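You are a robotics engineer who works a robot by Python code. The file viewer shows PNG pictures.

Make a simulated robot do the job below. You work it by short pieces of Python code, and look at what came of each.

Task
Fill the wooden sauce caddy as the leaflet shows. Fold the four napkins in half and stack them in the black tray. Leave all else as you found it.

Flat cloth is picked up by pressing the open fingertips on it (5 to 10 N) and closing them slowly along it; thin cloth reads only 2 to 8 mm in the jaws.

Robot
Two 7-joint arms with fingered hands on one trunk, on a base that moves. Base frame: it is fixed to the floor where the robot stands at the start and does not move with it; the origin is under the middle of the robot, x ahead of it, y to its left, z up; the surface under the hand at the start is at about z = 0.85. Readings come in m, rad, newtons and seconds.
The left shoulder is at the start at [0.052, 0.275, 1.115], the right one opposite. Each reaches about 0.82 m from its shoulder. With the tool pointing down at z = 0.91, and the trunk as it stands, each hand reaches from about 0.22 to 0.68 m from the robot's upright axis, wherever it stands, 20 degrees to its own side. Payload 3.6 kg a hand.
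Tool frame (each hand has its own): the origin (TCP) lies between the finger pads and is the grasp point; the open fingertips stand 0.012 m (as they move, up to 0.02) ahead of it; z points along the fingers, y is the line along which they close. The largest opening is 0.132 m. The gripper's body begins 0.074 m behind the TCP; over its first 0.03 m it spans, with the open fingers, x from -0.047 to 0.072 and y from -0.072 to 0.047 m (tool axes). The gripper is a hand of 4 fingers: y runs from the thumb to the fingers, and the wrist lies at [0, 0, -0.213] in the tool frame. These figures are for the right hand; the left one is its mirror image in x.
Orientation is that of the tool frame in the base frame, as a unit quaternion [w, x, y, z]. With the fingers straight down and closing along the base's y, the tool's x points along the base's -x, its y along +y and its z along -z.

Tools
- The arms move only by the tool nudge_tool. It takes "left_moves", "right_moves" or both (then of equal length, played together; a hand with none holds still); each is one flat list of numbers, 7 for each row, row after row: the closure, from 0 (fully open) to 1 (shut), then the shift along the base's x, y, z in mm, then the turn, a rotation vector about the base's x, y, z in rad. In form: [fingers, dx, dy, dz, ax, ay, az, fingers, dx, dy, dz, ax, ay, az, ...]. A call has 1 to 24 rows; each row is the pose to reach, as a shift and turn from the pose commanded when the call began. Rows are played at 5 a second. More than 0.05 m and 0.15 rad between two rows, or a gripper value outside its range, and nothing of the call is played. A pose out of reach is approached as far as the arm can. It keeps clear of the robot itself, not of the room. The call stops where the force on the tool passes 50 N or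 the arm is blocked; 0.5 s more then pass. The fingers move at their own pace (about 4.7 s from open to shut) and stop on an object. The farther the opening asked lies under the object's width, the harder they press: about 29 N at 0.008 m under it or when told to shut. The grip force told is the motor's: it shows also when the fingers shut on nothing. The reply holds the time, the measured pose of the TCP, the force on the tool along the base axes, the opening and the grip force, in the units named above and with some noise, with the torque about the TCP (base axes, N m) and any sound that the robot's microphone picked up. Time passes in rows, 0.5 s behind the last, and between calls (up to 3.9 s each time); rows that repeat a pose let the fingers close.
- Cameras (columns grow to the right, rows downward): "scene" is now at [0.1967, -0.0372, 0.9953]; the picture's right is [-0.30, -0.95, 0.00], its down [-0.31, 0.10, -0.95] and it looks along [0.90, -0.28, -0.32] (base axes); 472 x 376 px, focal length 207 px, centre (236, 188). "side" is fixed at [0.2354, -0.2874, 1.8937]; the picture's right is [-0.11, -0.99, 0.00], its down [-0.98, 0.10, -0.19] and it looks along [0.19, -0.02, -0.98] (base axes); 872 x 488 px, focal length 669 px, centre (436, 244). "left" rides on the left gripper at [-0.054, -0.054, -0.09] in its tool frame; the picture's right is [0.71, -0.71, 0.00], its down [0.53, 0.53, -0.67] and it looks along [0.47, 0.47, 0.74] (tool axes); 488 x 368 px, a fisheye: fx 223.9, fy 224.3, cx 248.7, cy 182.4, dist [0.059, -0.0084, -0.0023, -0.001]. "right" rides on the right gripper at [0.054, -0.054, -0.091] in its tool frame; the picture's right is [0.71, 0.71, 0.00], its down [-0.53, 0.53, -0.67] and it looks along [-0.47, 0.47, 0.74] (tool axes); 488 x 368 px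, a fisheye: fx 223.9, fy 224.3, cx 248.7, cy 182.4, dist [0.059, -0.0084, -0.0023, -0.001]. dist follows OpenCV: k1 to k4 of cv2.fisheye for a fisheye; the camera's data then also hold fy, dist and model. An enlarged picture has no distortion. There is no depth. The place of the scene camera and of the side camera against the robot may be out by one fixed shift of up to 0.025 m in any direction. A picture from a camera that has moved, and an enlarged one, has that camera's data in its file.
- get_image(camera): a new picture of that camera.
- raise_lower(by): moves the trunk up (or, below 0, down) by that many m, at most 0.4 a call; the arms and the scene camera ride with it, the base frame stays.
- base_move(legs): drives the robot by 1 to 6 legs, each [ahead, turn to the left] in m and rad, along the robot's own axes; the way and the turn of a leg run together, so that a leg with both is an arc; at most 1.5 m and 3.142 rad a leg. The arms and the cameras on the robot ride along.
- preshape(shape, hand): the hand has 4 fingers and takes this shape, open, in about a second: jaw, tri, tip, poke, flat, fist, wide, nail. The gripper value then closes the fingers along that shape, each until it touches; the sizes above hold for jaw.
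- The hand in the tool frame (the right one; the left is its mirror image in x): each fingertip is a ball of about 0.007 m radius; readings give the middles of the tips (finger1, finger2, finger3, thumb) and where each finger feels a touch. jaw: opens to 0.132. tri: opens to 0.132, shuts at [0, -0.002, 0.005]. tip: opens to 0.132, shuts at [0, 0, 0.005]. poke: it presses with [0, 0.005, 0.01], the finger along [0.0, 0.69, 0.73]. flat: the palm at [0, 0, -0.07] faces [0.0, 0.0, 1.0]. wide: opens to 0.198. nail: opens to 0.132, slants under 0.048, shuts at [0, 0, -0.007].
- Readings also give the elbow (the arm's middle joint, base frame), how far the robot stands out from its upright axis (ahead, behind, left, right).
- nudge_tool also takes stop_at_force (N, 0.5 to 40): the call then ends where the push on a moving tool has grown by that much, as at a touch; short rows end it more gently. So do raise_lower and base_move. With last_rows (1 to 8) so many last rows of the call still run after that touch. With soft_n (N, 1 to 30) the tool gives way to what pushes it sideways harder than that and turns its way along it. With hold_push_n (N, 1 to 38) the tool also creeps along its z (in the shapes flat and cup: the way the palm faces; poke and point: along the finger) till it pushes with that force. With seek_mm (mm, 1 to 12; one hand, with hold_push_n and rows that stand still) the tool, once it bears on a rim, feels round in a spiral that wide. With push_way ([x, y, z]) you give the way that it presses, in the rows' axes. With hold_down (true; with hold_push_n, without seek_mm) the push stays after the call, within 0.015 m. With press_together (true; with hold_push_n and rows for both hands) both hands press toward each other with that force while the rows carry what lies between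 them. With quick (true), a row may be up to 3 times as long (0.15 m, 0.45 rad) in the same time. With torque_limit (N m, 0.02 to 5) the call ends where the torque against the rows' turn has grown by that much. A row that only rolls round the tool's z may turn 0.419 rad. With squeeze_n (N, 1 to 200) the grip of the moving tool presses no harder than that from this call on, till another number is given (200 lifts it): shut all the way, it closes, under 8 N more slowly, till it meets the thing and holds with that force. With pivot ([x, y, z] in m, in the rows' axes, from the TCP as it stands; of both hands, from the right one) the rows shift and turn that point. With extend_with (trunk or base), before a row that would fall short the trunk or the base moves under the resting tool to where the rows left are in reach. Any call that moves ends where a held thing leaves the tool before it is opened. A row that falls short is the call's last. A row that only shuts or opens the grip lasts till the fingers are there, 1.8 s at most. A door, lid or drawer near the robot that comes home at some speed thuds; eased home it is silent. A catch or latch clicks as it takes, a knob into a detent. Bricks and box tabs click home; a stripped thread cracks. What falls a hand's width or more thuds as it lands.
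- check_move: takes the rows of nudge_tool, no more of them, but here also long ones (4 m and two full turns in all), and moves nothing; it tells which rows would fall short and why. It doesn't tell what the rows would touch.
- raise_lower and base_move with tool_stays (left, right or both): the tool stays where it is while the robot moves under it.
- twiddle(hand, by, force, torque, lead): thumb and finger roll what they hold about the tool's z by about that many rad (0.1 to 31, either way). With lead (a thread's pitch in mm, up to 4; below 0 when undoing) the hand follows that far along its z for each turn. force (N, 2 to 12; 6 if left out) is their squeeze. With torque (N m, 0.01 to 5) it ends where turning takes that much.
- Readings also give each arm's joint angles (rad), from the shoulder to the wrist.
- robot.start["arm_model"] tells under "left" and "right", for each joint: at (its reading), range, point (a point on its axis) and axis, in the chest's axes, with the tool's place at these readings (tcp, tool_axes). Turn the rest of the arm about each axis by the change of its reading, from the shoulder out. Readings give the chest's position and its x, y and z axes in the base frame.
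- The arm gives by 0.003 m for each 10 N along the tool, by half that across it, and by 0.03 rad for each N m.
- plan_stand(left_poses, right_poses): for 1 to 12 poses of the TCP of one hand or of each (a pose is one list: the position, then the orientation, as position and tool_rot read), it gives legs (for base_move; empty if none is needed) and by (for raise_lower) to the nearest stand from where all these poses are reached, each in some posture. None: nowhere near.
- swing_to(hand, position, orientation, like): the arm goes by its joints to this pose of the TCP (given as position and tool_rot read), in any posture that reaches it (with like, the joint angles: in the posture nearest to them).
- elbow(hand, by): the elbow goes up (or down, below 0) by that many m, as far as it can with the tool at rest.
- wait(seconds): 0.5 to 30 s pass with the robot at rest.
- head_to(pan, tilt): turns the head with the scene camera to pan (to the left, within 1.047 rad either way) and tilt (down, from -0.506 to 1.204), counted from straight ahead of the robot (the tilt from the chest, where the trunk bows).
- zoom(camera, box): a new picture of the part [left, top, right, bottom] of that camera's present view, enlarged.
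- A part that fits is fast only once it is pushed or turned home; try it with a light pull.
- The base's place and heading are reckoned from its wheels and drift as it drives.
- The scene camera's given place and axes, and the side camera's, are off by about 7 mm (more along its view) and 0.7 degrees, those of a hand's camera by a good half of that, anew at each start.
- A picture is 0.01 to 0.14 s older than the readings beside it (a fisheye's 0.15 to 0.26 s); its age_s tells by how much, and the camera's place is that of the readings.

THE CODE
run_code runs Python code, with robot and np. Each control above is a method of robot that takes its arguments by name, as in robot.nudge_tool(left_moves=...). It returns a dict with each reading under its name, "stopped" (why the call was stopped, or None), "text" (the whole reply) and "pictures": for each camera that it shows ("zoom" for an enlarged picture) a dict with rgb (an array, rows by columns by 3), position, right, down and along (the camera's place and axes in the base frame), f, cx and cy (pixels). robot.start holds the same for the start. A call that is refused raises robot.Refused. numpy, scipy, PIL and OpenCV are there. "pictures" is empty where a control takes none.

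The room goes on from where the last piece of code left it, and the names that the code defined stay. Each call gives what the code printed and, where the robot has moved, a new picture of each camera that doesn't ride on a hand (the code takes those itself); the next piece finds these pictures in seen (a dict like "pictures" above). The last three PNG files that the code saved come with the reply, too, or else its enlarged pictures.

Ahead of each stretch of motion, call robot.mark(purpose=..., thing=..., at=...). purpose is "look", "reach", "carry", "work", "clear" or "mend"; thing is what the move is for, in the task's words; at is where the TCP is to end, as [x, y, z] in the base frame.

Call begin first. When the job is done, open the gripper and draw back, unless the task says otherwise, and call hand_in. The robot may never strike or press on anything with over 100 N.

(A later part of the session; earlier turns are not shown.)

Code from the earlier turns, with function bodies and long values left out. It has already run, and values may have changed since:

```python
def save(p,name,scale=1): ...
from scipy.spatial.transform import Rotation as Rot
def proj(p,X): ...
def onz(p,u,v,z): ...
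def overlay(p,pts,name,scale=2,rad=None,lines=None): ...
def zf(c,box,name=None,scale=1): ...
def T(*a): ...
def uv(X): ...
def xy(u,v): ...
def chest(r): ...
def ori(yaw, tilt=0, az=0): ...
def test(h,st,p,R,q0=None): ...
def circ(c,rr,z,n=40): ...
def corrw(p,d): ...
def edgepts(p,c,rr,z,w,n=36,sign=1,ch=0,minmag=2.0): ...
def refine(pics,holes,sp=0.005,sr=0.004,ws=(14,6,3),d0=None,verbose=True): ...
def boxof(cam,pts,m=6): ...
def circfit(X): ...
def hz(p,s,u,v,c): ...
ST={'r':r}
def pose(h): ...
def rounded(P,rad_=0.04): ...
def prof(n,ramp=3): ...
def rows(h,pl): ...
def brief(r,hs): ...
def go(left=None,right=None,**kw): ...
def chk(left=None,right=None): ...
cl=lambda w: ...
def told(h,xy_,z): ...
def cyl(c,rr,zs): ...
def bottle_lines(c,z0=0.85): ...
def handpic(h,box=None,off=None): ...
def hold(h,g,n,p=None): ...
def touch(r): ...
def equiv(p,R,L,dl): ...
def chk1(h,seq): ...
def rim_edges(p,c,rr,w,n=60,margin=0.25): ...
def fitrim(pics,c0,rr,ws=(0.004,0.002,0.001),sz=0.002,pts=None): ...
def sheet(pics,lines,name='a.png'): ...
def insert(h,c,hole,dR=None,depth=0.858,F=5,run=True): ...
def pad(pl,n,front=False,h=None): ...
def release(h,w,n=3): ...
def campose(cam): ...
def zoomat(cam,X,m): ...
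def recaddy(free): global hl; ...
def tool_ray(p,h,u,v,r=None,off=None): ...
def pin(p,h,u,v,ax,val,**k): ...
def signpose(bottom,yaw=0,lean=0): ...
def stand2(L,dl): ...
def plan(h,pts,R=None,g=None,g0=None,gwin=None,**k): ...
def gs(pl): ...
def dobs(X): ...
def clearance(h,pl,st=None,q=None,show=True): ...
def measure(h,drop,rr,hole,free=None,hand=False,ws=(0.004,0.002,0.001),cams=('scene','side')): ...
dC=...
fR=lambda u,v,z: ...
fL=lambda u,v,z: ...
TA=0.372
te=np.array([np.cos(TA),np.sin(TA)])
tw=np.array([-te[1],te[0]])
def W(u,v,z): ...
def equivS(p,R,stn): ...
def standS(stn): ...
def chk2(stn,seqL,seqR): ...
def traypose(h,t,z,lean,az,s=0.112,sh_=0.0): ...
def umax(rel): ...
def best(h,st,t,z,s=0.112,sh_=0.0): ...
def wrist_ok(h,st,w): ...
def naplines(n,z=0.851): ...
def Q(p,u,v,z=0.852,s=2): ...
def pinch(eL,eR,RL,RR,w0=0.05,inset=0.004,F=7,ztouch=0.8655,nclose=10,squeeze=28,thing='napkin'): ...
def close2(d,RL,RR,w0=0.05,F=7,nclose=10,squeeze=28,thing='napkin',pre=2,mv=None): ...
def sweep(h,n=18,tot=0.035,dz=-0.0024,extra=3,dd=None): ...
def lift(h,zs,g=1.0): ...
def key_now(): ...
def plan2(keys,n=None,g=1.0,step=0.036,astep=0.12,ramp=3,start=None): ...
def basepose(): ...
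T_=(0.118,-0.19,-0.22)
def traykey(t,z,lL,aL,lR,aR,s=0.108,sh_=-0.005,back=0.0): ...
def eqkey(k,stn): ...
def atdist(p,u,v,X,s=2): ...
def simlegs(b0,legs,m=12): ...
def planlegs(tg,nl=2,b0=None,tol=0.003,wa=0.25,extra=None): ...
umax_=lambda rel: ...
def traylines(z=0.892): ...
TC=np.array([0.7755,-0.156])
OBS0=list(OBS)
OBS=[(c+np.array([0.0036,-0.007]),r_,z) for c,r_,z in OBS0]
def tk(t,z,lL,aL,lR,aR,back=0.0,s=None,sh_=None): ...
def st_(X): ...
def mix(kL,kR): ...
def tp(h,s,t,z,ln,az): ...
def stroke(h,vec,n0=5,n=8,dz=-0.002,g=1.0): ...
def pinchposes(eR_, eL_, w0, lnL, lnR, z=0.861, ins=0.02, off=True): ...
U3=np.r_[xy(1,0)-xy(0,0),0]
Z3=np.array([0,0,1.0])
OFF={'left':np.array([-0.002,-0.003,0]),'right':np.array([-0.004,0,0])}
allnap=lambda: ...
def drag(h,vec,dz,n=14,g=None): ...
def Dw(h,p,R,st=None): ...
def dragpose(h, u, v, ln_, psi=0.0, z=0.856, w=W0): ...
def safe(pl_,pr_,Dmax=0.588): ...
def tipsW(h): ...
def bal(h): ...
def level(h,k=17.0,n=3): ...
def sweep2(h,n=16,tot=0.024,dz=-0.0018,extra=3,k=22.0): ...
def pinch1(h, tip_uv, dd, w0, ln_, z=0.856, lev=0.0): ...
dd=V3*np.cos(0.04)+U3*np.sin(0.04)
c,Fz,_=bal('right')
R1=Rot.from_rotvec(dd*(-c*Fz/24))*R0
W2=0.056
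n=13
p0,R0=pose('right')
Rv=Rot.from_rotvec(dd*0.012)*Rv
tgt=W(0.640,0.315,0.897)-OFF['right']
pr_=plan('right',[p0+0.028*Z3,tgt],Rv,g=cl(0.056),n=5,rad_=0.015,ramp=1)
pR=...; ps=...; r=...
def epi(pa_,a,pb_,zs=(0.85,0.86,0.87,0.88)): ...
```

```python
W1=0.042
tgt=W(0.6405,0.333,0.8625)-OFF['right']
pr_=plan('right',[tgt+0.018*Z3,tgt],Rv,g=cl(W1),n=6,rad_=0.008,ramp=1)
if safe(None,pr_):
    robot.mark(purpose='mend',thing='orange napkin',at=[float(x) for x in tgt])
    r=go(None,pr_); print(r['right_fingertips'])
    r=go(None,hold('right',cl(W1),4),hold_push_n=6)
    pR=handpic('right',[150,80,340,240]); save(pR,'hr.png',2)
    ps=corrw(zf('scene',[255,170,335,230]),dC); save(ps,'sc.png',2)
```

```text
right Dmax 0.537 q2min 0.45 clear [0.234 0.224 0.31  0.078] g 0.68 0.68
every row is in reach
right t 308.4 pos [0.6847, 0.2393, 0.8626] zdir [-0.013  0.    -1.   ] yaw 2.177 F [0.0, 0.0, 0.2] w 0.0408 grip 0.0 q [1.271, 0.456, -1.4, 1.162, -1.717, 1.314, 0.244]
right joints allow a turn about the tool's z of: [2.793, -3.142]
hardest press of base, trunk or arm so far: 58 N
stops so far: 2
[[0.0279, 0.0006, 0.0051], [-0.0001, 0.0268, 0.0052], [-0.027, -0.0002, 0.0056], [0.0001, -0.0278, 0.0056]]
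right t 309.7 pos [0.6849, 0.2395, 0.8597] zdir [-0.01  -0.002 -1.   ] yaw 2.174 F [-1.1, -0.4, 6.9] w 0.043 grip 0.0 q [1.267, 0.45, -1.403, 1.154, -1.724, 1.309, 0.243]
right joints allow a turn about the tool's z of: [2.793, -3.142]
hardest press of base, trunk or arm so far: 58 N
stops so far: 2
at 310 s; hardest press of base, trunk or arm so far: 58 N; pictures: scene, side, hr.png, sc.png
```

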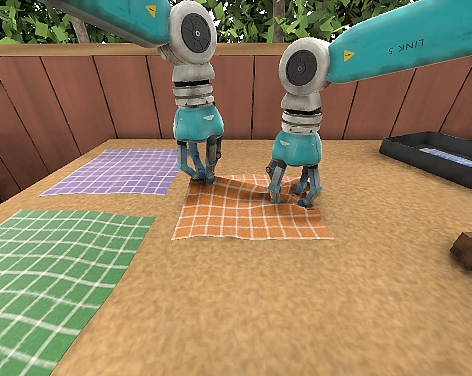

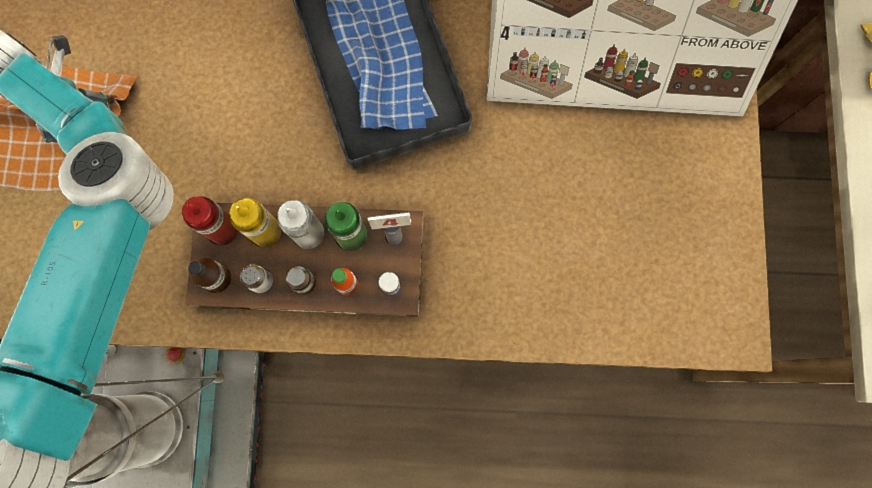

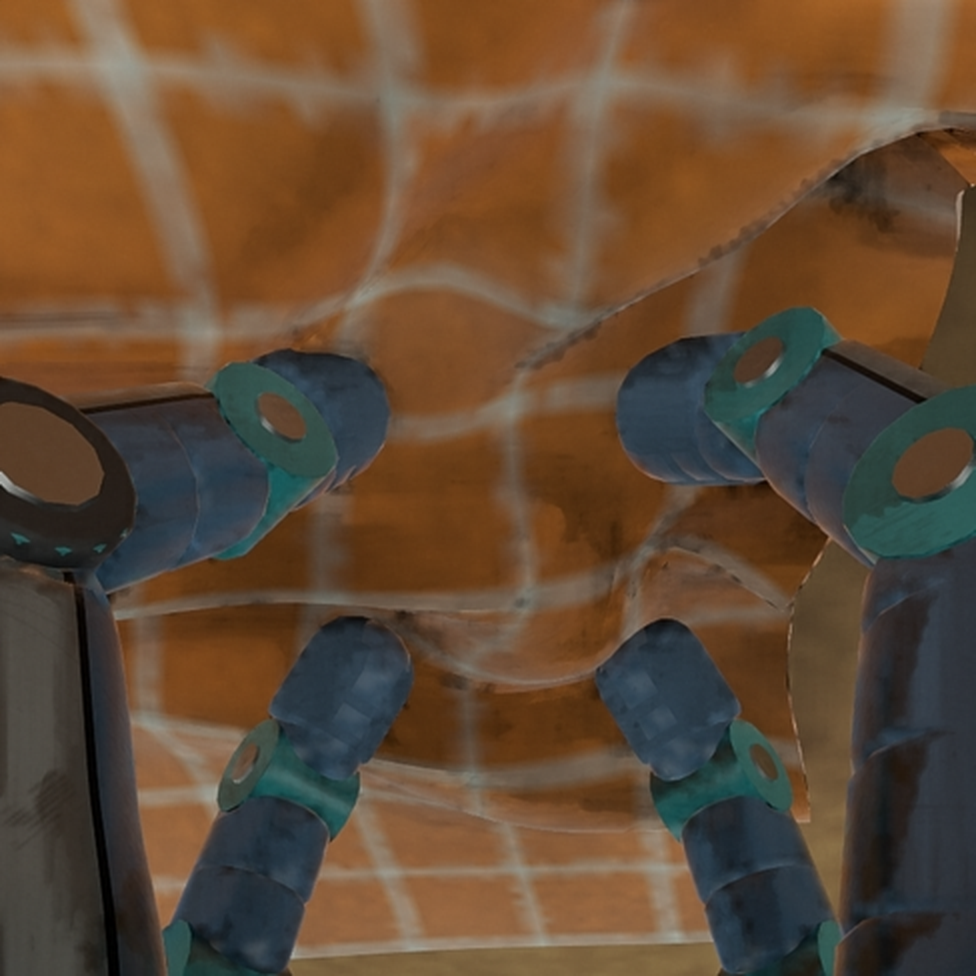

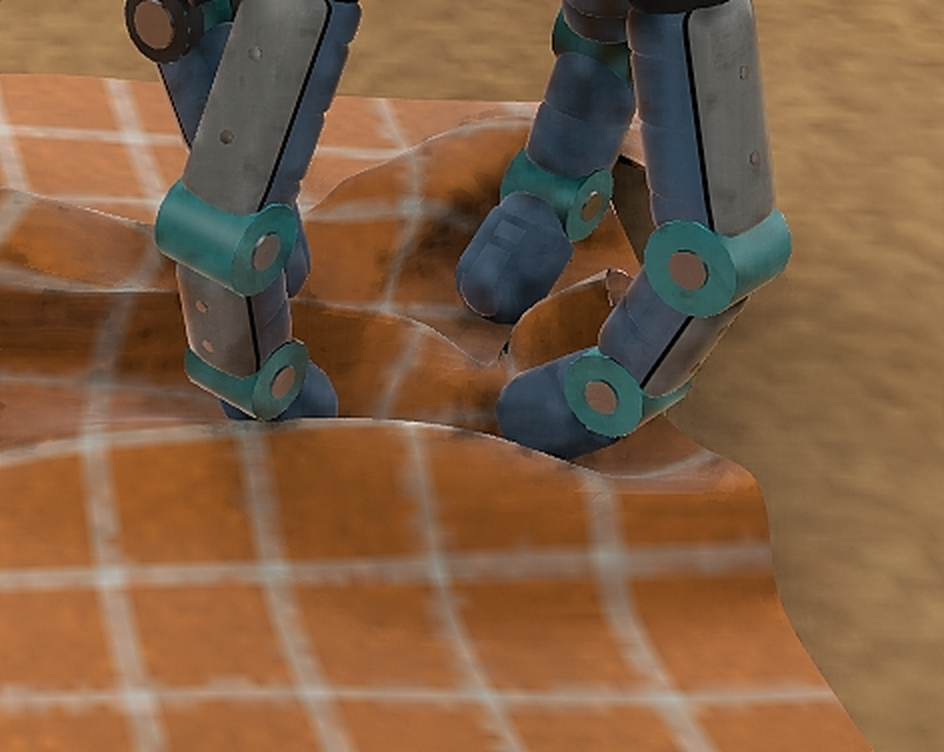

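```python
p0,R0=pose('right'); n=8
pr_=[(1.0,p0+(-U3*0.003+Z3*0.0005)*min(1,(i+1)/n),R0) for i in range(n+6)]
robot.mark(purpose='work',thing='orange napkin',at=[float(x) for x in pr_[-1][1]])
r=go(None,pr_,squeeze_n=25); print(r['right_fingertips'])
pR=handpic('right',[150,80,340,240]); save(pR,'hr.png',2)
ps=corrw(zf('scene',[255,170,335,230]),dC); save(ps,'sc.png',2)
```

```text
right t 314.2 pos [0.6818, 0.24, 0.8574] zdir [-0.012  0.002 -1.   ] yaw 2.174 F [0.2, 1.0, 2.0] w 0.0144 grip 24.4 q [1.262, 0.456, -1.405, 1.171, -1.726, 1.306, 0.253]
right joints allow a turn about the tool's z of: [2.793, -3.142]
hardest press of base, trunk or arm so far: 58 N
stops so far: 2
[[0.0078, 0.0, -0.0016], [0.0001, 0.0123, 0.0007], [-0.0103, -0.0007, 0.0027], [0.0, -0.0042, 0.0021]]
at 315 s; hardest press of base, trunk or arm so far: 58 N; pictures: scene, side, hr.png, sc.png
```

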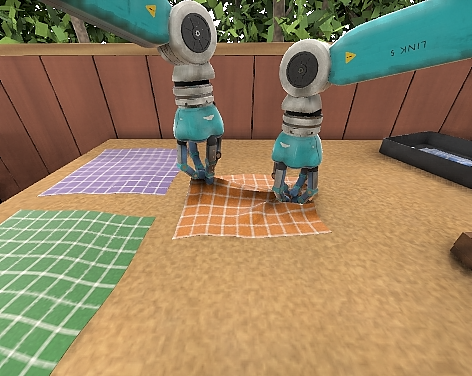

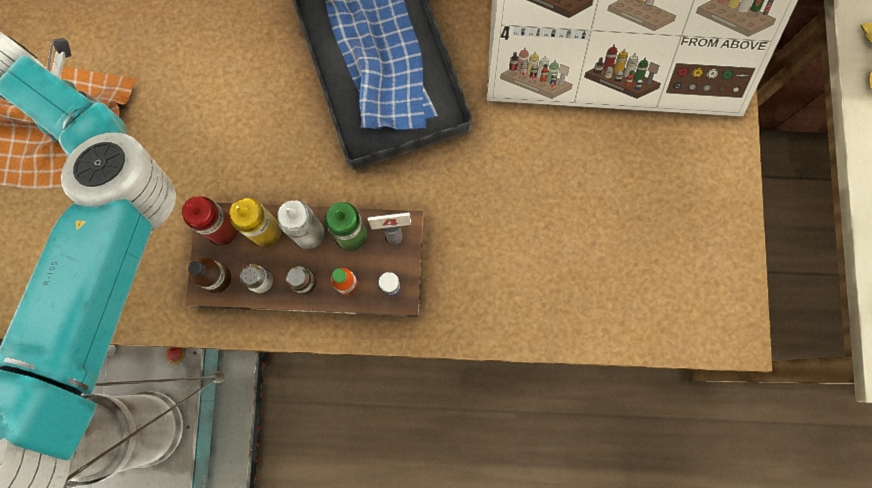

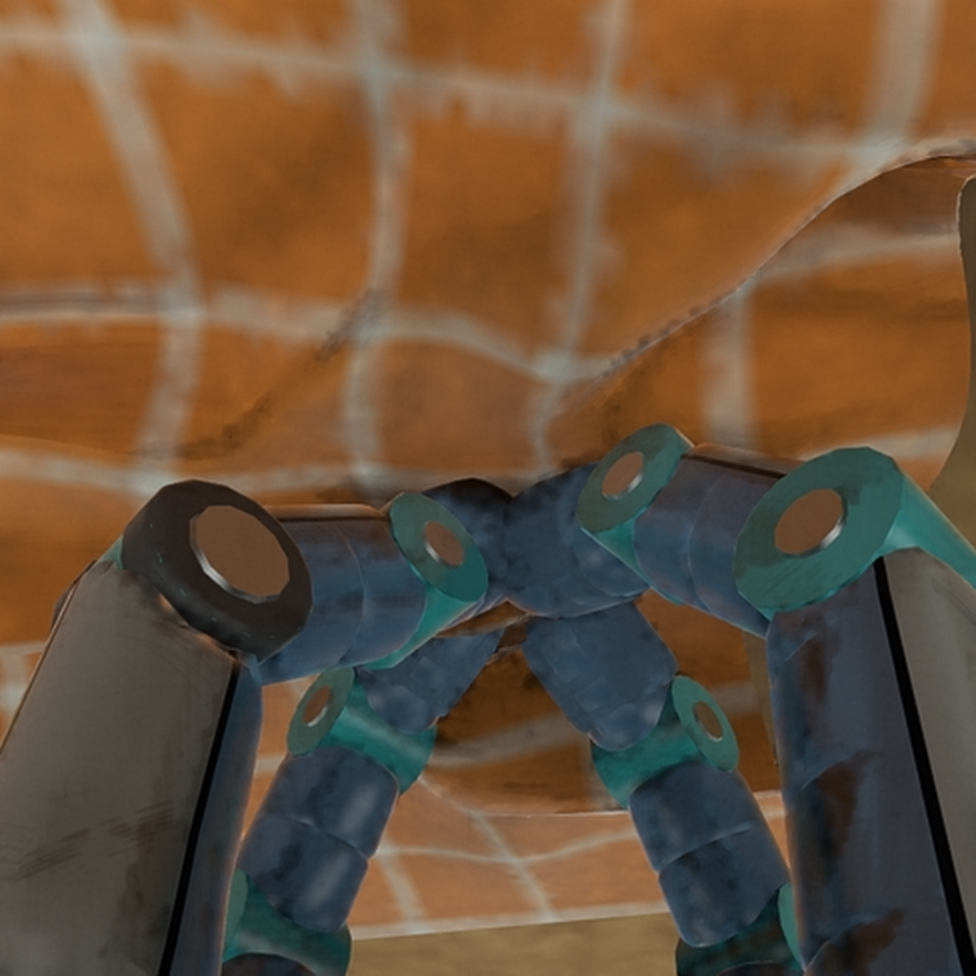

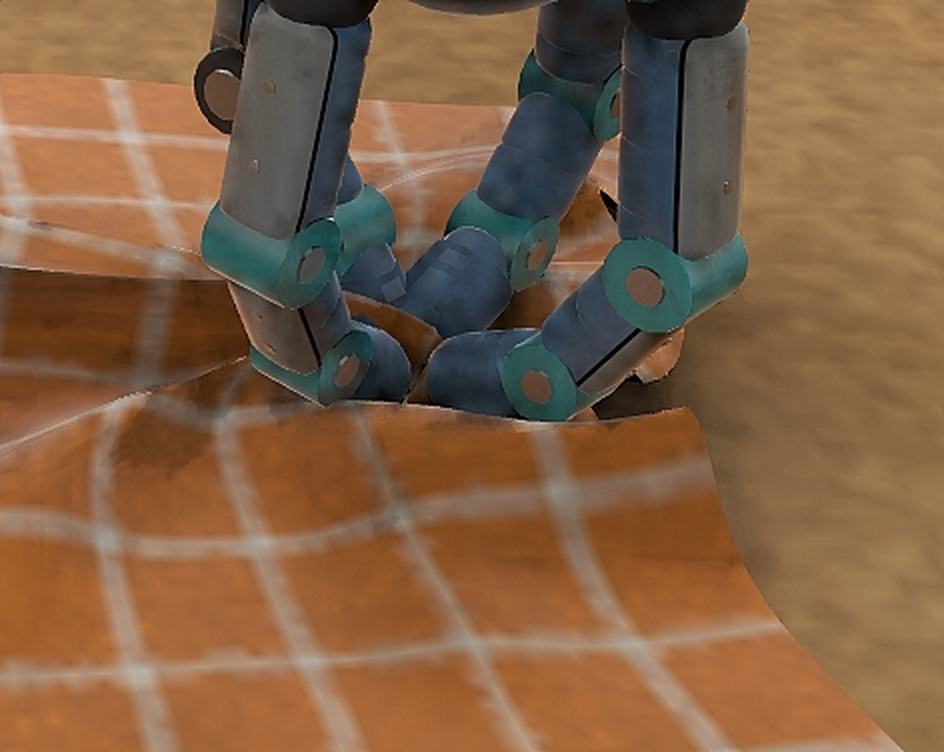

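```python
k0=key_now(); cen=(k0[0]+k0[2])/2; e_=(k0[0]-k0[2])*[1,1,0]; e_/=np.linalg.norm(e_)
S_=0.085; SH=0.006
k1=(np.r_[k0[0][:2],0.915],k0[1],np.r_[k0[2][:2],0.905],k0[3])
k2=(np.r_[(cen+e_*0.084)[:2],1.01],k0[1],np.r_[(cen-e_*0.084)[:2],1.01],k0[3])
kc=eqkey(tk(-0.04,1.19,0.42,-0.3,0.30,0.35,back=0.1),T_)
pl_,pr_=plan2([k1,k2,kc],n=22)
if safe(pl_,pr_):
    robot.mark(purpose='carry',thing='orange napkin',at=[float(x) for x in pl_[-1][1]])
    r=go(pl_,pr_); print(r['chest position'])
    r=robot.head_to(pan=0.2,tilt=0.4); ST['r']=r
    pL=handpic('left'); save(pL,'hl.png',2)
    pR=handpic('right'); save(pR,'hr.png',2)
    ps=corrw(zf('scene',[120,0,300,150]),dC); save(ps,'sc.png',2)
```

```text
left Dmax 0.556 q2min 0.32 clear [0.396 0.388 0.453 0.412] g 1.0 1.0
right Dmax 0.547 q2min 0.22 clear [0.242 0.231 0.317 0.078] g 1.0 1.0
every row is in reach
left t 319.6 pos [0.8287, 0.536, 1.191] zdir [ 0.394 -0.077 -0.916] yaw -0.296 F [-4.6, -2.4, 0.1] w 0.0 grip 25.2 q [1.84, 0.833, -1.499, 1.211, -1.464, 1.312, -0.991]
right t 319.6 pos [0.6842, 0.4537, 1.1898] zdir [ 0.266  0.126 -0.956] yaw 1.251 F [4.1, 2.0, -0.7] w 0.012 grip 25.0 q [1.904, 0.225, -1.185, 1.065, -1.539, 1.52, 1.442]
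left joints allow a turn about the tool's z of: [1.92, -4.014]
right joints allow a turn about the tool's z of: [1.571, -4.363]
hardest press of base, trunk or arm so far: 58 N
stops so far: 2
[0.1825, 0.4084, 1.2229]
at 321 s; hardest press of base, trunk or arm so far: 58 N; pictures: scene, side, hl.png, hr.png, sc.png
```

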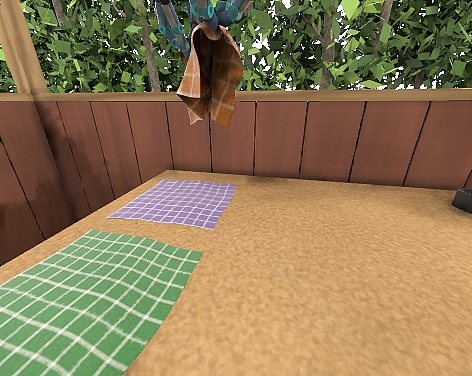

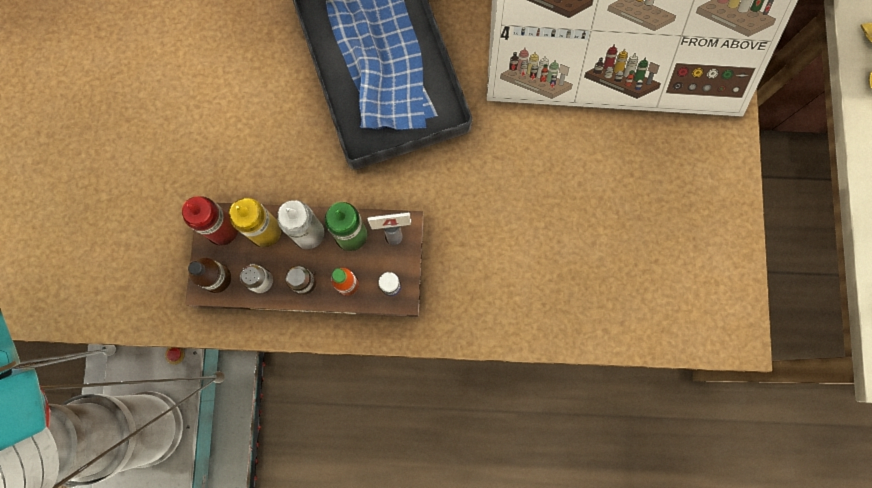

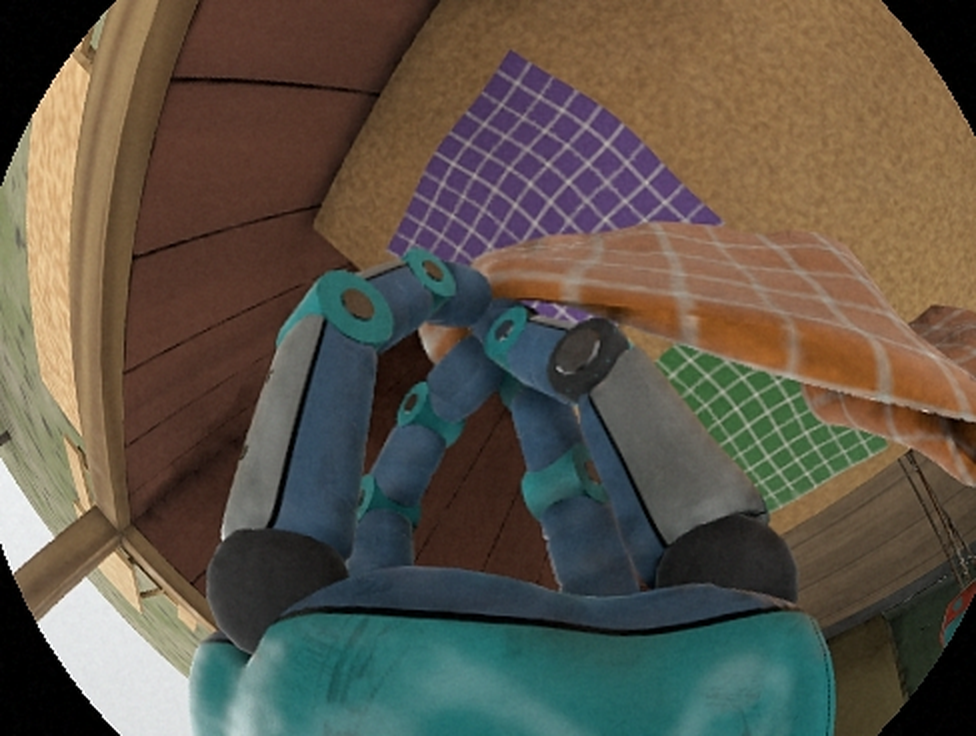

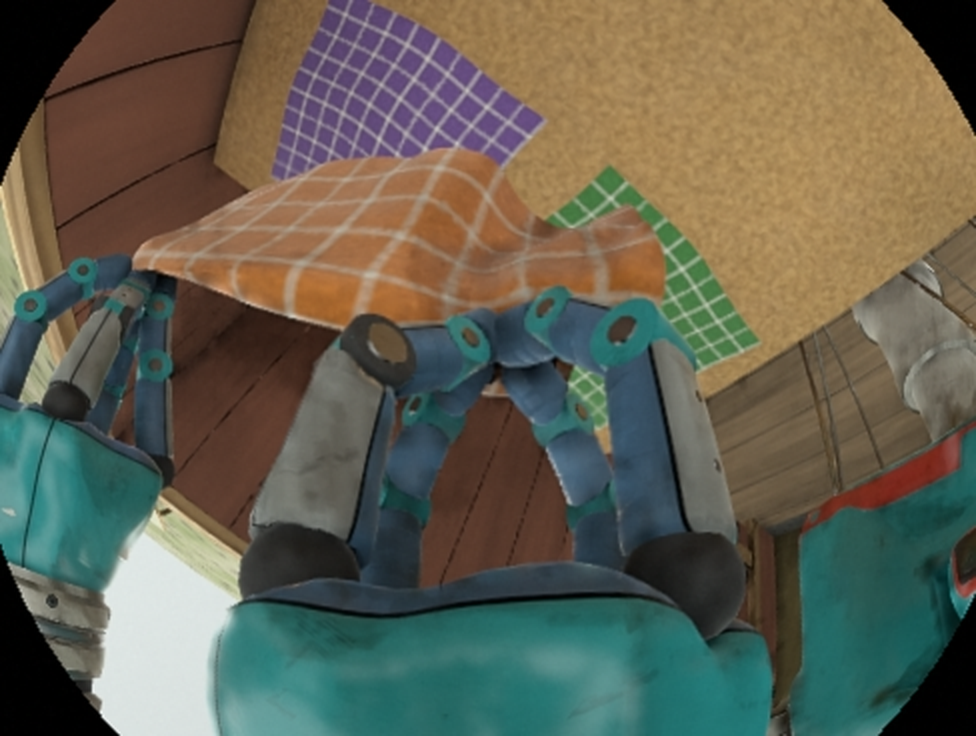

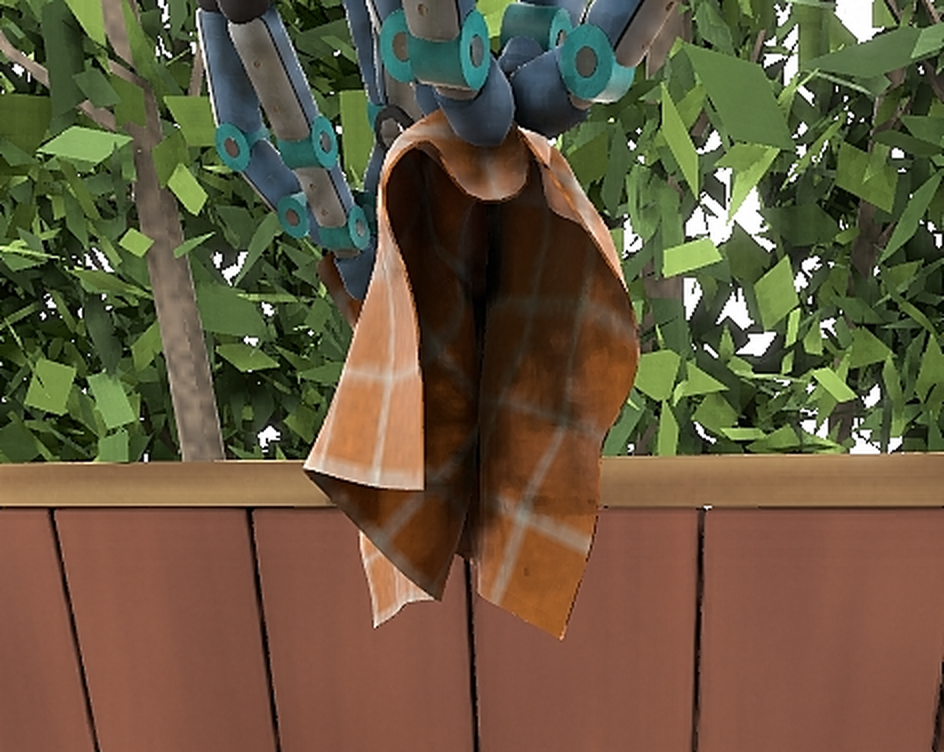

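```python
a,Ra,b,Rb=key_now(); e_=(a-b)/np.linalg.norm(a-b)
for nm,(u,v),X in(('near corner',(424,490),b-0.04*e_),('near hem c8.3',(305,467),b-0.01*e_),('near hem c7',(440,600),b+0.02*e_),('near far-end',(375,627),a+0.02*e_),('far corner',(563,638),b-0.02*e_),('far hem',(478,595),b+0.02*e_),('far far-end',(468,560),a+0.02*e_)):
    Y=atdist(ps,u,v,X); print(nm,'below TCP',round(1.19-Y[2],3), 'side',round(float(np.cross(e_,Y-b)[2]),3))
X,e=T((ps,2,563,638),(pR,2,635,208)); print('far corner tri',((X-b)@e_).round(3),round(1.19-X[2],3),np.cross(e_,X-b)[2].round(3),e)
print(basepose())
# drift: world = told - DR near here
for s_ in planlegs((0.118,-0.19+0.015,-0.22),4,tol=0.0,extra=lambda S_:0.3-S_[:,2]): print(np.round(s_[0],3),np.round(s_[1],3))
print(simlegs((0.1228,-0.196,-0.2131),[[-0.285,0],[0,1.455],[0.461,0],[0.170,-1.242]])[-1],simlegs((0.0818,-0.0471,0.6189),[[-0.217,0],[0,-0.839],[0.218,0]])[-1])
```

```text
near corner below TCP 0.087 side 0.037
near hem c8.3 below TCP 0.081 side 0.06
near hem c7 below TCP 0.118 side 0.019
near far-end below TCP 0.142 side 0.005
far corner below TCP 0.125 side -0.003
far hem below TCP 0.116 side 0.008
far far-end below TCP 0.114 side -0.036
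far corner tri -0.034 0.124 0.002 [0. 0.]
[0.1203 0.4289 0.0349]
1.559 [-0.182 -0.008  0.    -1.497  0.463 -0.     0.212  1.25 ]
1.559 [-0.182 -0.008  0.    -1.496  0.463 -0.     0.211  1.249]
1.559 [-0.182 -0.008  0.    -1.496  0.463 -0.     0.212  1.249]
1.559 [-0.182 -0.007  0.    -1.496  0.463 -0.     0.211  1.249]
[ 0.1219  0.3848 -0.0001] [ 0.1113 -0.1886 -0.2201]
at 321 s; hardest press of base, trunk or arm so far: 58 N; pictures: none, as the robot has not moved
```

```python
def best2(h,st,t,z,s):
    for ln in np.arange(0,1.1,0.04):
        ok=[]
        for az in np.arange(-1.0,1.8,0.1):
            p,R=tp(h,s,t,z,ln,az); w=p-R.apply([0,0,.213])
            if Dw(h,p,R,st)<0.586 and wrist_ok(h,st,w): ok.append(az)
        if ok: return round(float(ln),2),round(float(np.mean(ok)),2)
for dz in (0,-0.06):
  for stn in ((0.118,-0.19,-0.22),(0.118,-0.15,-0.22),(0.128,-0.16,-0.15),(0.135,-0.15,-0.1),(0.11,-0.11,-0.3)):
    st=standS(stn); st=(st[0]+[0,0,dz],st[1])
    print(dz,stn,[ (best2('left',st,t,z,0.084),best2('right',st,t,z,-0.08)) for t,z in((-0.065,0.99),(0.04,0.885))])
```

```text
0 (0.118, -0.19, -0.22) [((0.68, -0.35), (0.44, 0.35)), ((0.4, -0.25), (0.64, 0.7))]
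0 (0.118, -0.15, -0.22) [((0.76, -0.4), (0.36, 0.25)), ((0.48, -0.3), (0.48, 0.55))]
0 (0.128, -0.16, -0.15) [((0.8, -0.4), (0.24, 0.3)), ((0.52, -0.3), (0.36, 0.5))]
0 (0.135, -0.15, -0.1) [((0.92, -0.45), (0.12, 0.3)), ((0.56, -0.3), (0.24, 0.5))]
0 (0.11, -0.11, -0.3) [((0.8, -0.45), (0.48, 0.2)), ((0.44, -0.35), (0.56, 0.45))]
-0.06 (0.118, -0.19, -0.22) [((0.64, -0.35), (0.4, 0.3)), ((0.32, -0.25), (0.56, 0.7))]
-0.06 (0.118, -0.15, -0.22) [((0.72, -0.45), (0.36, 0.3)), ((0.36, -0.3), (0.4, 0.55))]
-0.06 (0.128, -0.16, -0.15) [((0.76, -0.4), (0.24, 0.3)), ((0.4, -0.3), (0.28, 0.5))]
-0.06 (0.135, -0.15, -0.1) [((0.84, -0.4), (0.12, 0.3)), ((0.48, -0.3), (0.16, 0.5))]
-0.06 (0.11, -0.11, -0.3) [((0.72, -0.45), (0.44, 0.2)), ((0.36, -0.35), (0.48, 0.5))]
at 321 s; hardest press of base, trunk or arm so far: 58 N; pictures: none, as the robot has not moved
```

```python
T_=(0.128,-0.16,-0.15)
robot.mark(purpose='carry',thing='orange napkin',at=[float(x) for x in W(0.75,-0.09,1.19)])
r=robot.base_move(legs=[[-0.15,0],[0,-1.575],[0.555,0],[0,1.415]]); ST['r']=r; brief(r,['left','right']); print(basepose())
NOZ=[np.r_[c,z] for c,r_,z in OBS0[4:8]]
TRW=[(0.581,-0.1115),(0.657,-0.3055),(0.962,-0.186),(0.886,0.008)]
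def trayl(C,z=0.892):
    P=[W(*p,z) for p in C]; return [np.linspace(P[i],P[(i+1)%4],12) for i in range(4)]
ps=corrw(zf('scene',[110,70,400,290]),dC); overlay(ps,NOZ,'sc.png',2,lines=trayl(TRW))
pR=handpic('right'); save(pR,'hr.png',2)
pL=handpic('left',[150,0,450,180]); overlay(pL,NOZ,'hl.png',2,lines=trayl(TRW))
```

```text
left t 333.6 pos [0.6123, -0.1535, 1.191] zdir [ 0.38  -0.142 -0.914] yaw -0.47 F [-3.2, -0.6, 0.4] w 0.0 grip 25.0 q [1.838, 0.834, -1.499, 1.211, -1.468, 1.311, -0.991]
right t 333.6 pos [0.4537, -0.2084, 1.1897] zdir [ 0.286  0.077 -0.955] yaw 1.07 F [2.8, 0.9, -0.3] w 0.0106 grip 24.6 q [1.906, 0.22, -1.187, 1.065, -1.539, 1.518, 1.449]
hardest press of base, trunk or arm so far: 58 N
stops so far: 2
[-0.027  -0.175  -0.1471]
at 335 s; hardest press of base, trunk or arm so far: 58 N; pictures: scene, side, sc.png, hr.png, hl.png
```

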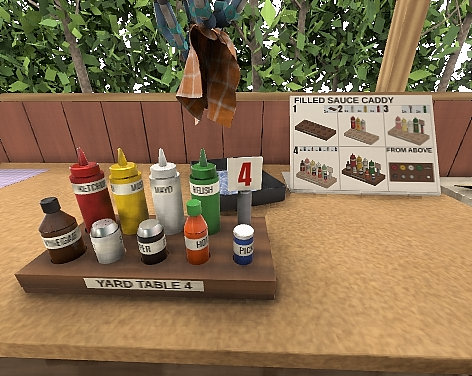

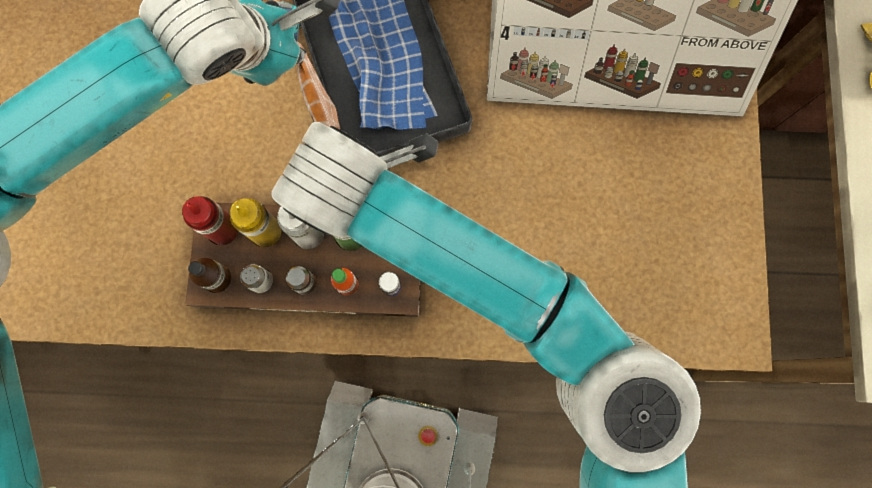

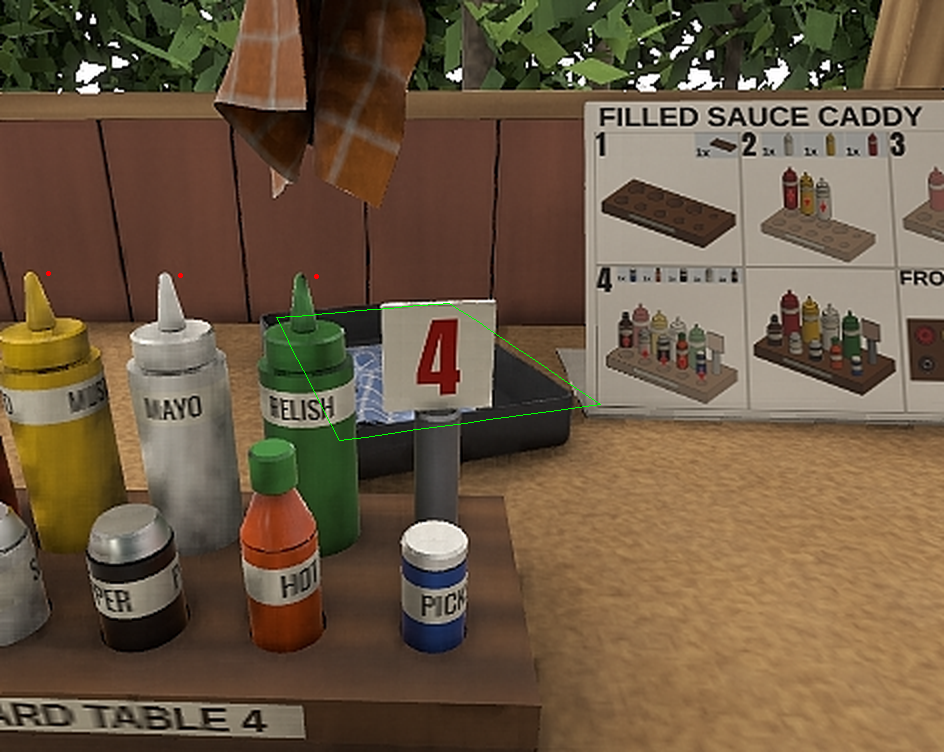

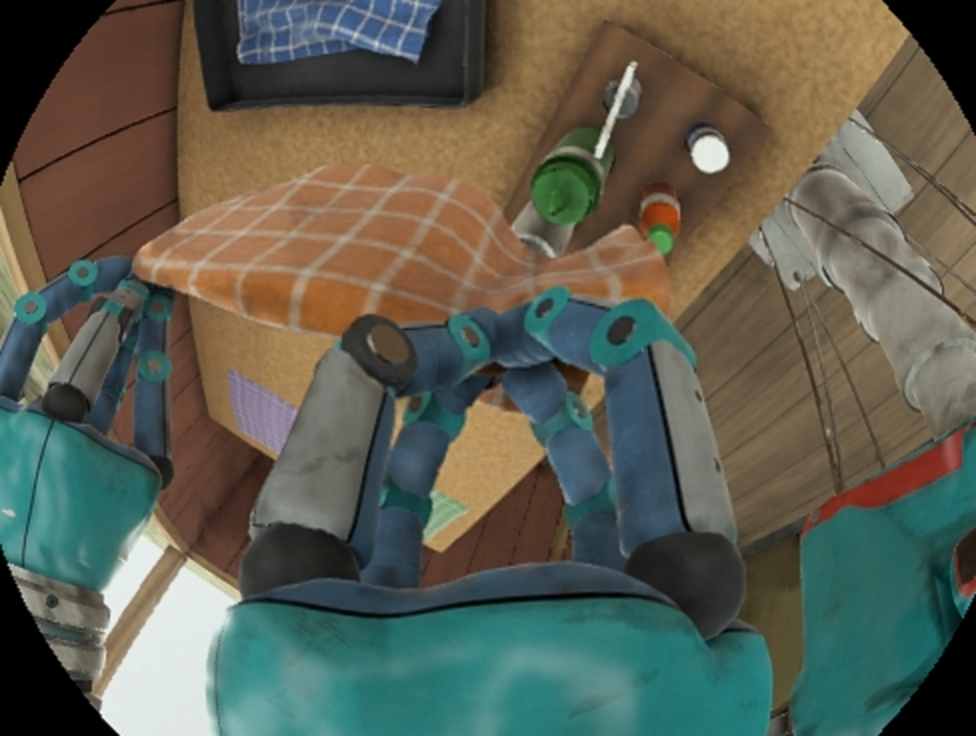

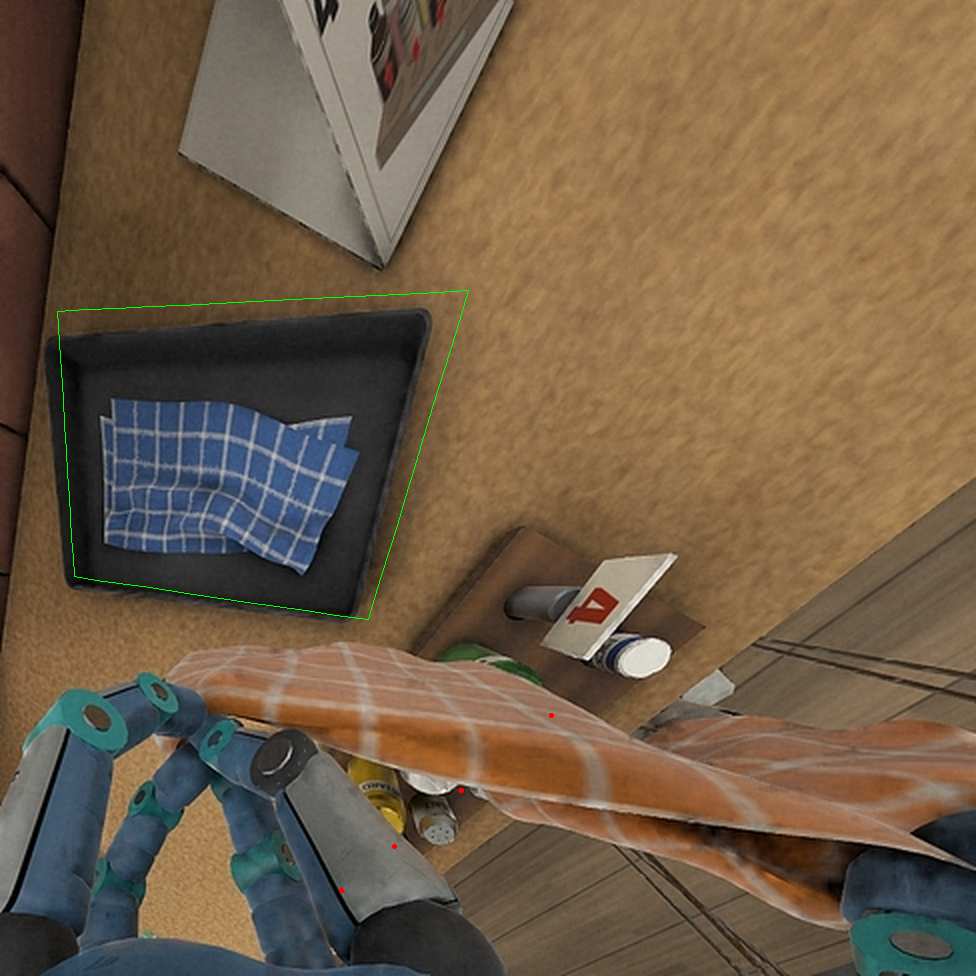

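```python
def fit2(A,B):
    A=np.array(A);B=np.array(B); a=A-A.mean(0); b=B-B.mean(0); an=np.arctan2((a[:,0]*b[:,1]-a[:,1]*b[:,0]).sum(),(a*b).sum())
    R=np.array([[np.cos(an),-np.sin(an)],[np.sin(an),np.cos(an)]]); t=B.mean(0)-R@A.mean(0); return R,t,an,np.round((B-(A@R.T+t))*1000,1)
TCW=np.mean(TRW,0)
def setdrift(A,B):
    global DR,TC,TA,te,tw,OBS
    R,t,an,res_=fit2(A,B); DR=(R,t,an); TC=R@TCW+t; TA=0.373+an; te=np.array([np.cos(TA),np.sin(TA)]); tw=np.array([-np.sin(TA),np.cos(TA)])
    OBS=[(xy(*(R@uv(np.r_[c,0])+t)),r_,z) for c,r_,z in OBS0]; print('rot',round(an,4),'TC',TC.round(4),'res',res_.tolist()); print('true base',truebase().round(4))
def truebase():
    b=basepose(); R,t,an=DR; return np.r_[R.T@(b[:2]-t),b[2]-an]
obs=[Q(pL,357,622,0.891),Q(pL,434,307,0.891),Q(pL,46,340,0.891),Q(pL,68,588,0.891)]
Xn,en=T((ps,2,301,273),(pR,2,560,208)); print(obs,uv(Xn),Xn[2],en)
setdrift(TRW+[uv(NOZ[3])],obs+[uv(Xn)])
for s_ in planlegs(T_,2,b0=truebase(),tol=0.005): print(np.round(s_[0],3),np.round(s_[1],3))
```

```text
[array([ 0.5886, -0.105 ]), array([ 0.6723, -0.2928]), array([ 0.97  , -0.1647]), array([0.8909, 0.0239])] [ 0.4772 -0.1175] 1.0310951114428877 [2.1 2.1]
rot 0.0308 TC [ 0.7796 -0.1344] res [[0.5, -2.0], [2.3, 1.8], [-1.1, 1.1], [1.7, -1.9], [-3.4, 0.9]]
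true base [-0.036  -0.1645 -0.1779]
0.361 [ 0.022  0.4    0.143 -0.372]
0.361 [ 0.023  0.4    0.143 -0.372]
at 335 s; hardest press of base, trunk or arm so far: 58 N; pictures: none, as the robot has not moved
```

```python
print(simlegs(truebase(),[[0.167,0.07]])[-1])
robot.mark(purpose='carry',thing='orange napkin',at=[float(x) for x in W(0.78,-0.08,1.13)])
r=robot.base_move(legs=[[0.167,0.07]]); ST['r']=r; brief(r,['left','right']); print(truebase())
if not r['stopped']:
    for h in('left','right'): print(uv(pose(h)[0]))
    r=robot.raise_lower(by=-0.055); ST['r']=r; brief(r,['left','right']); print(r['chest position'])
ps=corrw(zf('scene',[110,30,400,260]),dC); overlay(ps,[np.r_[c,z] for c,r_,z in OBS[4:8]],'sc.png',2,lines=trayl([DR[0]@p+DR[1] for p in TRW]))
pL=handpic('left',[150,0,450,180]); overlay(pL,None,'hl.png',2,lines=trayl([DR[0]@p+DR[1] for p in TRW]))
st=chest(ST['r'])
print([ (best2('left',st,t,z,0.084),best2('right',st,t,z,-0.08)) for t,z in((-0.065,0.99),(-0.01,0.93),(0.04,0.885))])
```

```text
[ 0.1289 -0.191  -0.1079]
left t 337.4 pos [0.7723, -0.1482, 1.1915] zdir [ 0.387 -0.116 -0.914] yaw -0.4 F [-2.8, -0.5, 0.3] w 0.0 grip 25.0 q [1.838, 0.836, -1.499, 1.213, -1.468, 1.312, -0.991]
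right t 337.4 pos [0.6187, -0.2137, 1.1901] zdir [ 0.28   0.096 -0.955] yaw 1.14 F [2.3, 1.2, -0.3] w 0.0106 grip 25.3 q [1.906, 0.218, -1.187, 1.059, -1.539, 1.518, 1.447]
hardest press of base, trunk or arm so far: 58 N
stops so far: 2
[ 0.1321 -0.1836 -0.1059]
[ 0.7855 -0.0375]
[ 0.6427 -0.1241]
left t 338.8 pos [0.7719, -0.1488, 1.137] zdir [ 0.387 -0.116 -0.914] yaw -0.4 F [-2.0, -1.3, 0.2] w 0.0 grip 25.2 q [1.742, 0.827, -1.29, 1.229, -1.613, 1.424, -0.979]
right t 338.8 pos [0.6194, -0.2144, 1.1355] zdir [ 0.28   0.096 -0.955] yaw 1.14 F [1.8, 0.5, -0.3] w 0.0106 grip 24.8 q [1.958, 0.241, -1.262, 1.073, -1.463, 1.471, 1.452]
hardest press of base, trunk or arm so far: 58 N
stops so far: 2
[0.118, -0.2088, 1.1683]
[((0.72, -0.3), (0.2, 0.4)), ((0.52, -0.25), (0.2, 0.45)), ((0.4, -0.2), (0.28, 0.65))]
at 340 s; hardest press of base, trunk or arm so far: 58 N; pictures: scene, side, sc.png, hl.png
```

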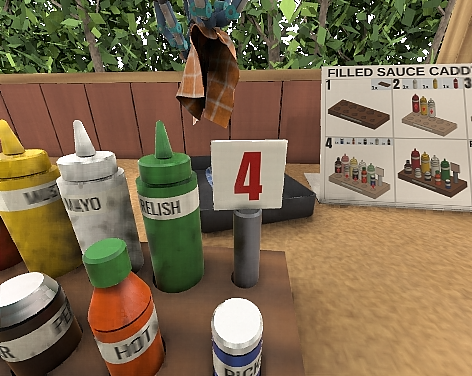

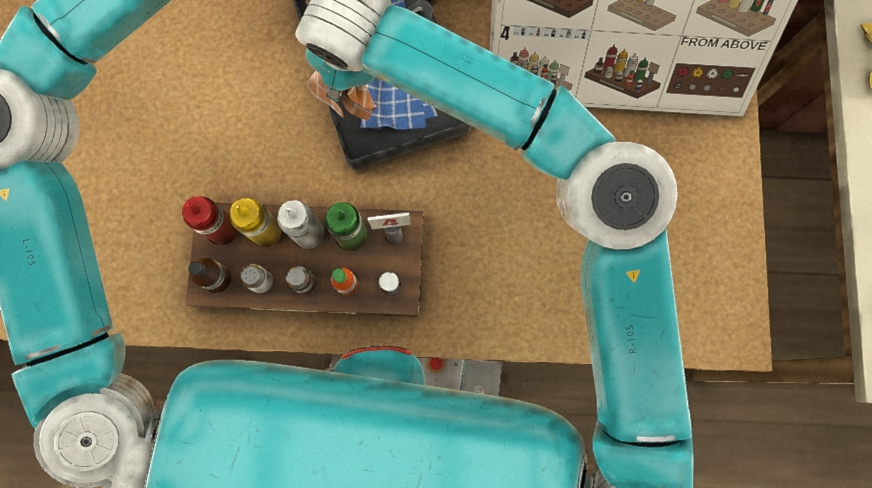

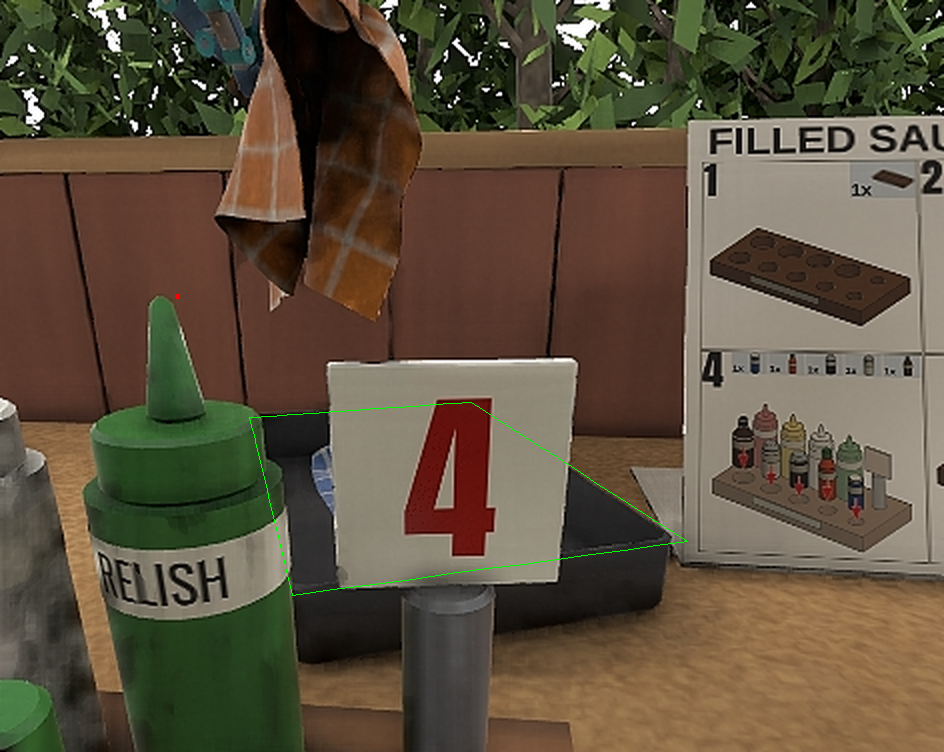

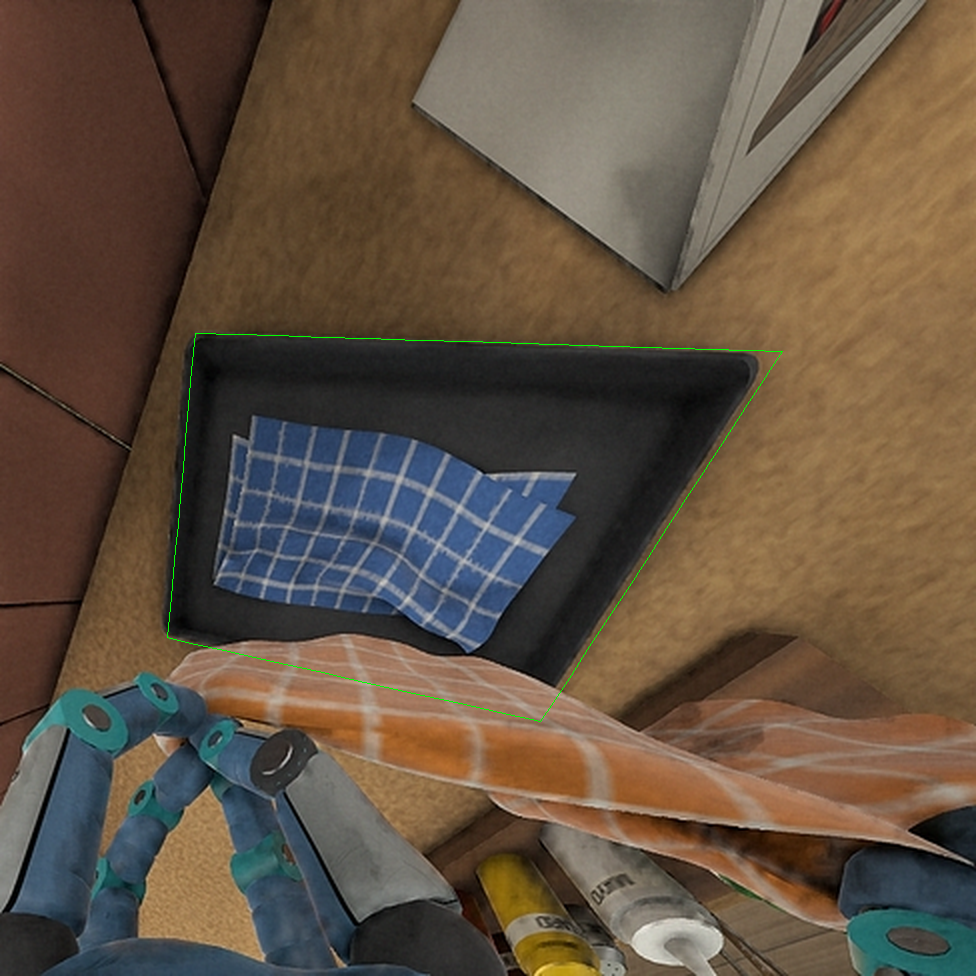

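```python
TC=TC+te*0.003
SL,SR=0.084,-0.079
for t,z in((0.062,1.0),(0.03,0.958),(-0.015,0.918),(-0.052,0.885),(-0.075,0.90)): print(t,z,best2('left',st,t,z,SL),best2('right',st,t,z,SR))
def tk2(t,z,lL,aL,lR,aR,tR=None,zR=None): return tp('left',SL,t,z,lL,aL)+tp('right',SR,t if tR is None else tR,z if zR is None else zR,lR,aR)
pl_,pr_=plan2([tk2(0.06,1.07,0.42,-0.2,0.3,0.7),tk2(0.062,1.0,0.42,-0.2,0.3,0.7)],n=9)
if safe(pl_,pr_):
    robot.mark(purpose='carry',thing='orange napkin',at=[float(x) for x in pl_[-1][1]])
    r=go(pl_,pr_)
    pL=handpic('left'); save(pL,'hl.png',2)
    pR=handpic('right'); save(pR,'hr.png',2)
    ps=corrw(zf('scene',[170,60,300,190]),dC); save(ps,'sc.png',2)
```

```text
0.062 1.0 (0.28, -0.2) (0.28, 0.8)
0.03 0.958 (0.4, -0.2) (0.24, 0.55)
-0.015 0.918 (0.56, -0.25) (0.24, 0.45)
-0.052 0.885 (0.8, -0.35) (0.24, 0.4)
-0.075 0.9 (0.92, -0.35) (0.24, 0.4)
left Dmax 0.561 q2min 0.66 clear [0.254 0.261 0.315 0.13 ] g 1.0 1.0
right Dmax 0.579 q2min 0.06 clear [0.132 0.125 0.201 0.152] g 1.0 1.0
every row is in reach
left t 342.3 pos [0.8228, -0.1574, 0.9991] zdir [ 0.388 -0.137 -0.911] yaw -0.502 F [-0.5, -0.3, 0.0] w 0.0 grip 25.1 q [1.538, 0.674, -1.351, 1.011, -1.702, 1.168, -1.182]
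right t 342.3 pos [0.6673, -0.203, 0.9987] zdir [ 0.249  0.154 -0.956] yaw 1.034 F [0.1, 0.2, -0.2] w 0.0106 grip 25.4 q [1.747, 0.063, -1.358, 0.822, -1.538, 1.253, 1.412]
left joints allow a turn about the tool's z of: [1.745, -4.189]
right joints allow a turn about the tool's z of: [1.571, -4.363]
hardest press of base, trunk or arm so far: 58 N
stops so far: 2
at 343 s; hardest press of base, trunk or arm so far: 58 N; pictures: scene, side, hl.png, hr.png, sc.png
```

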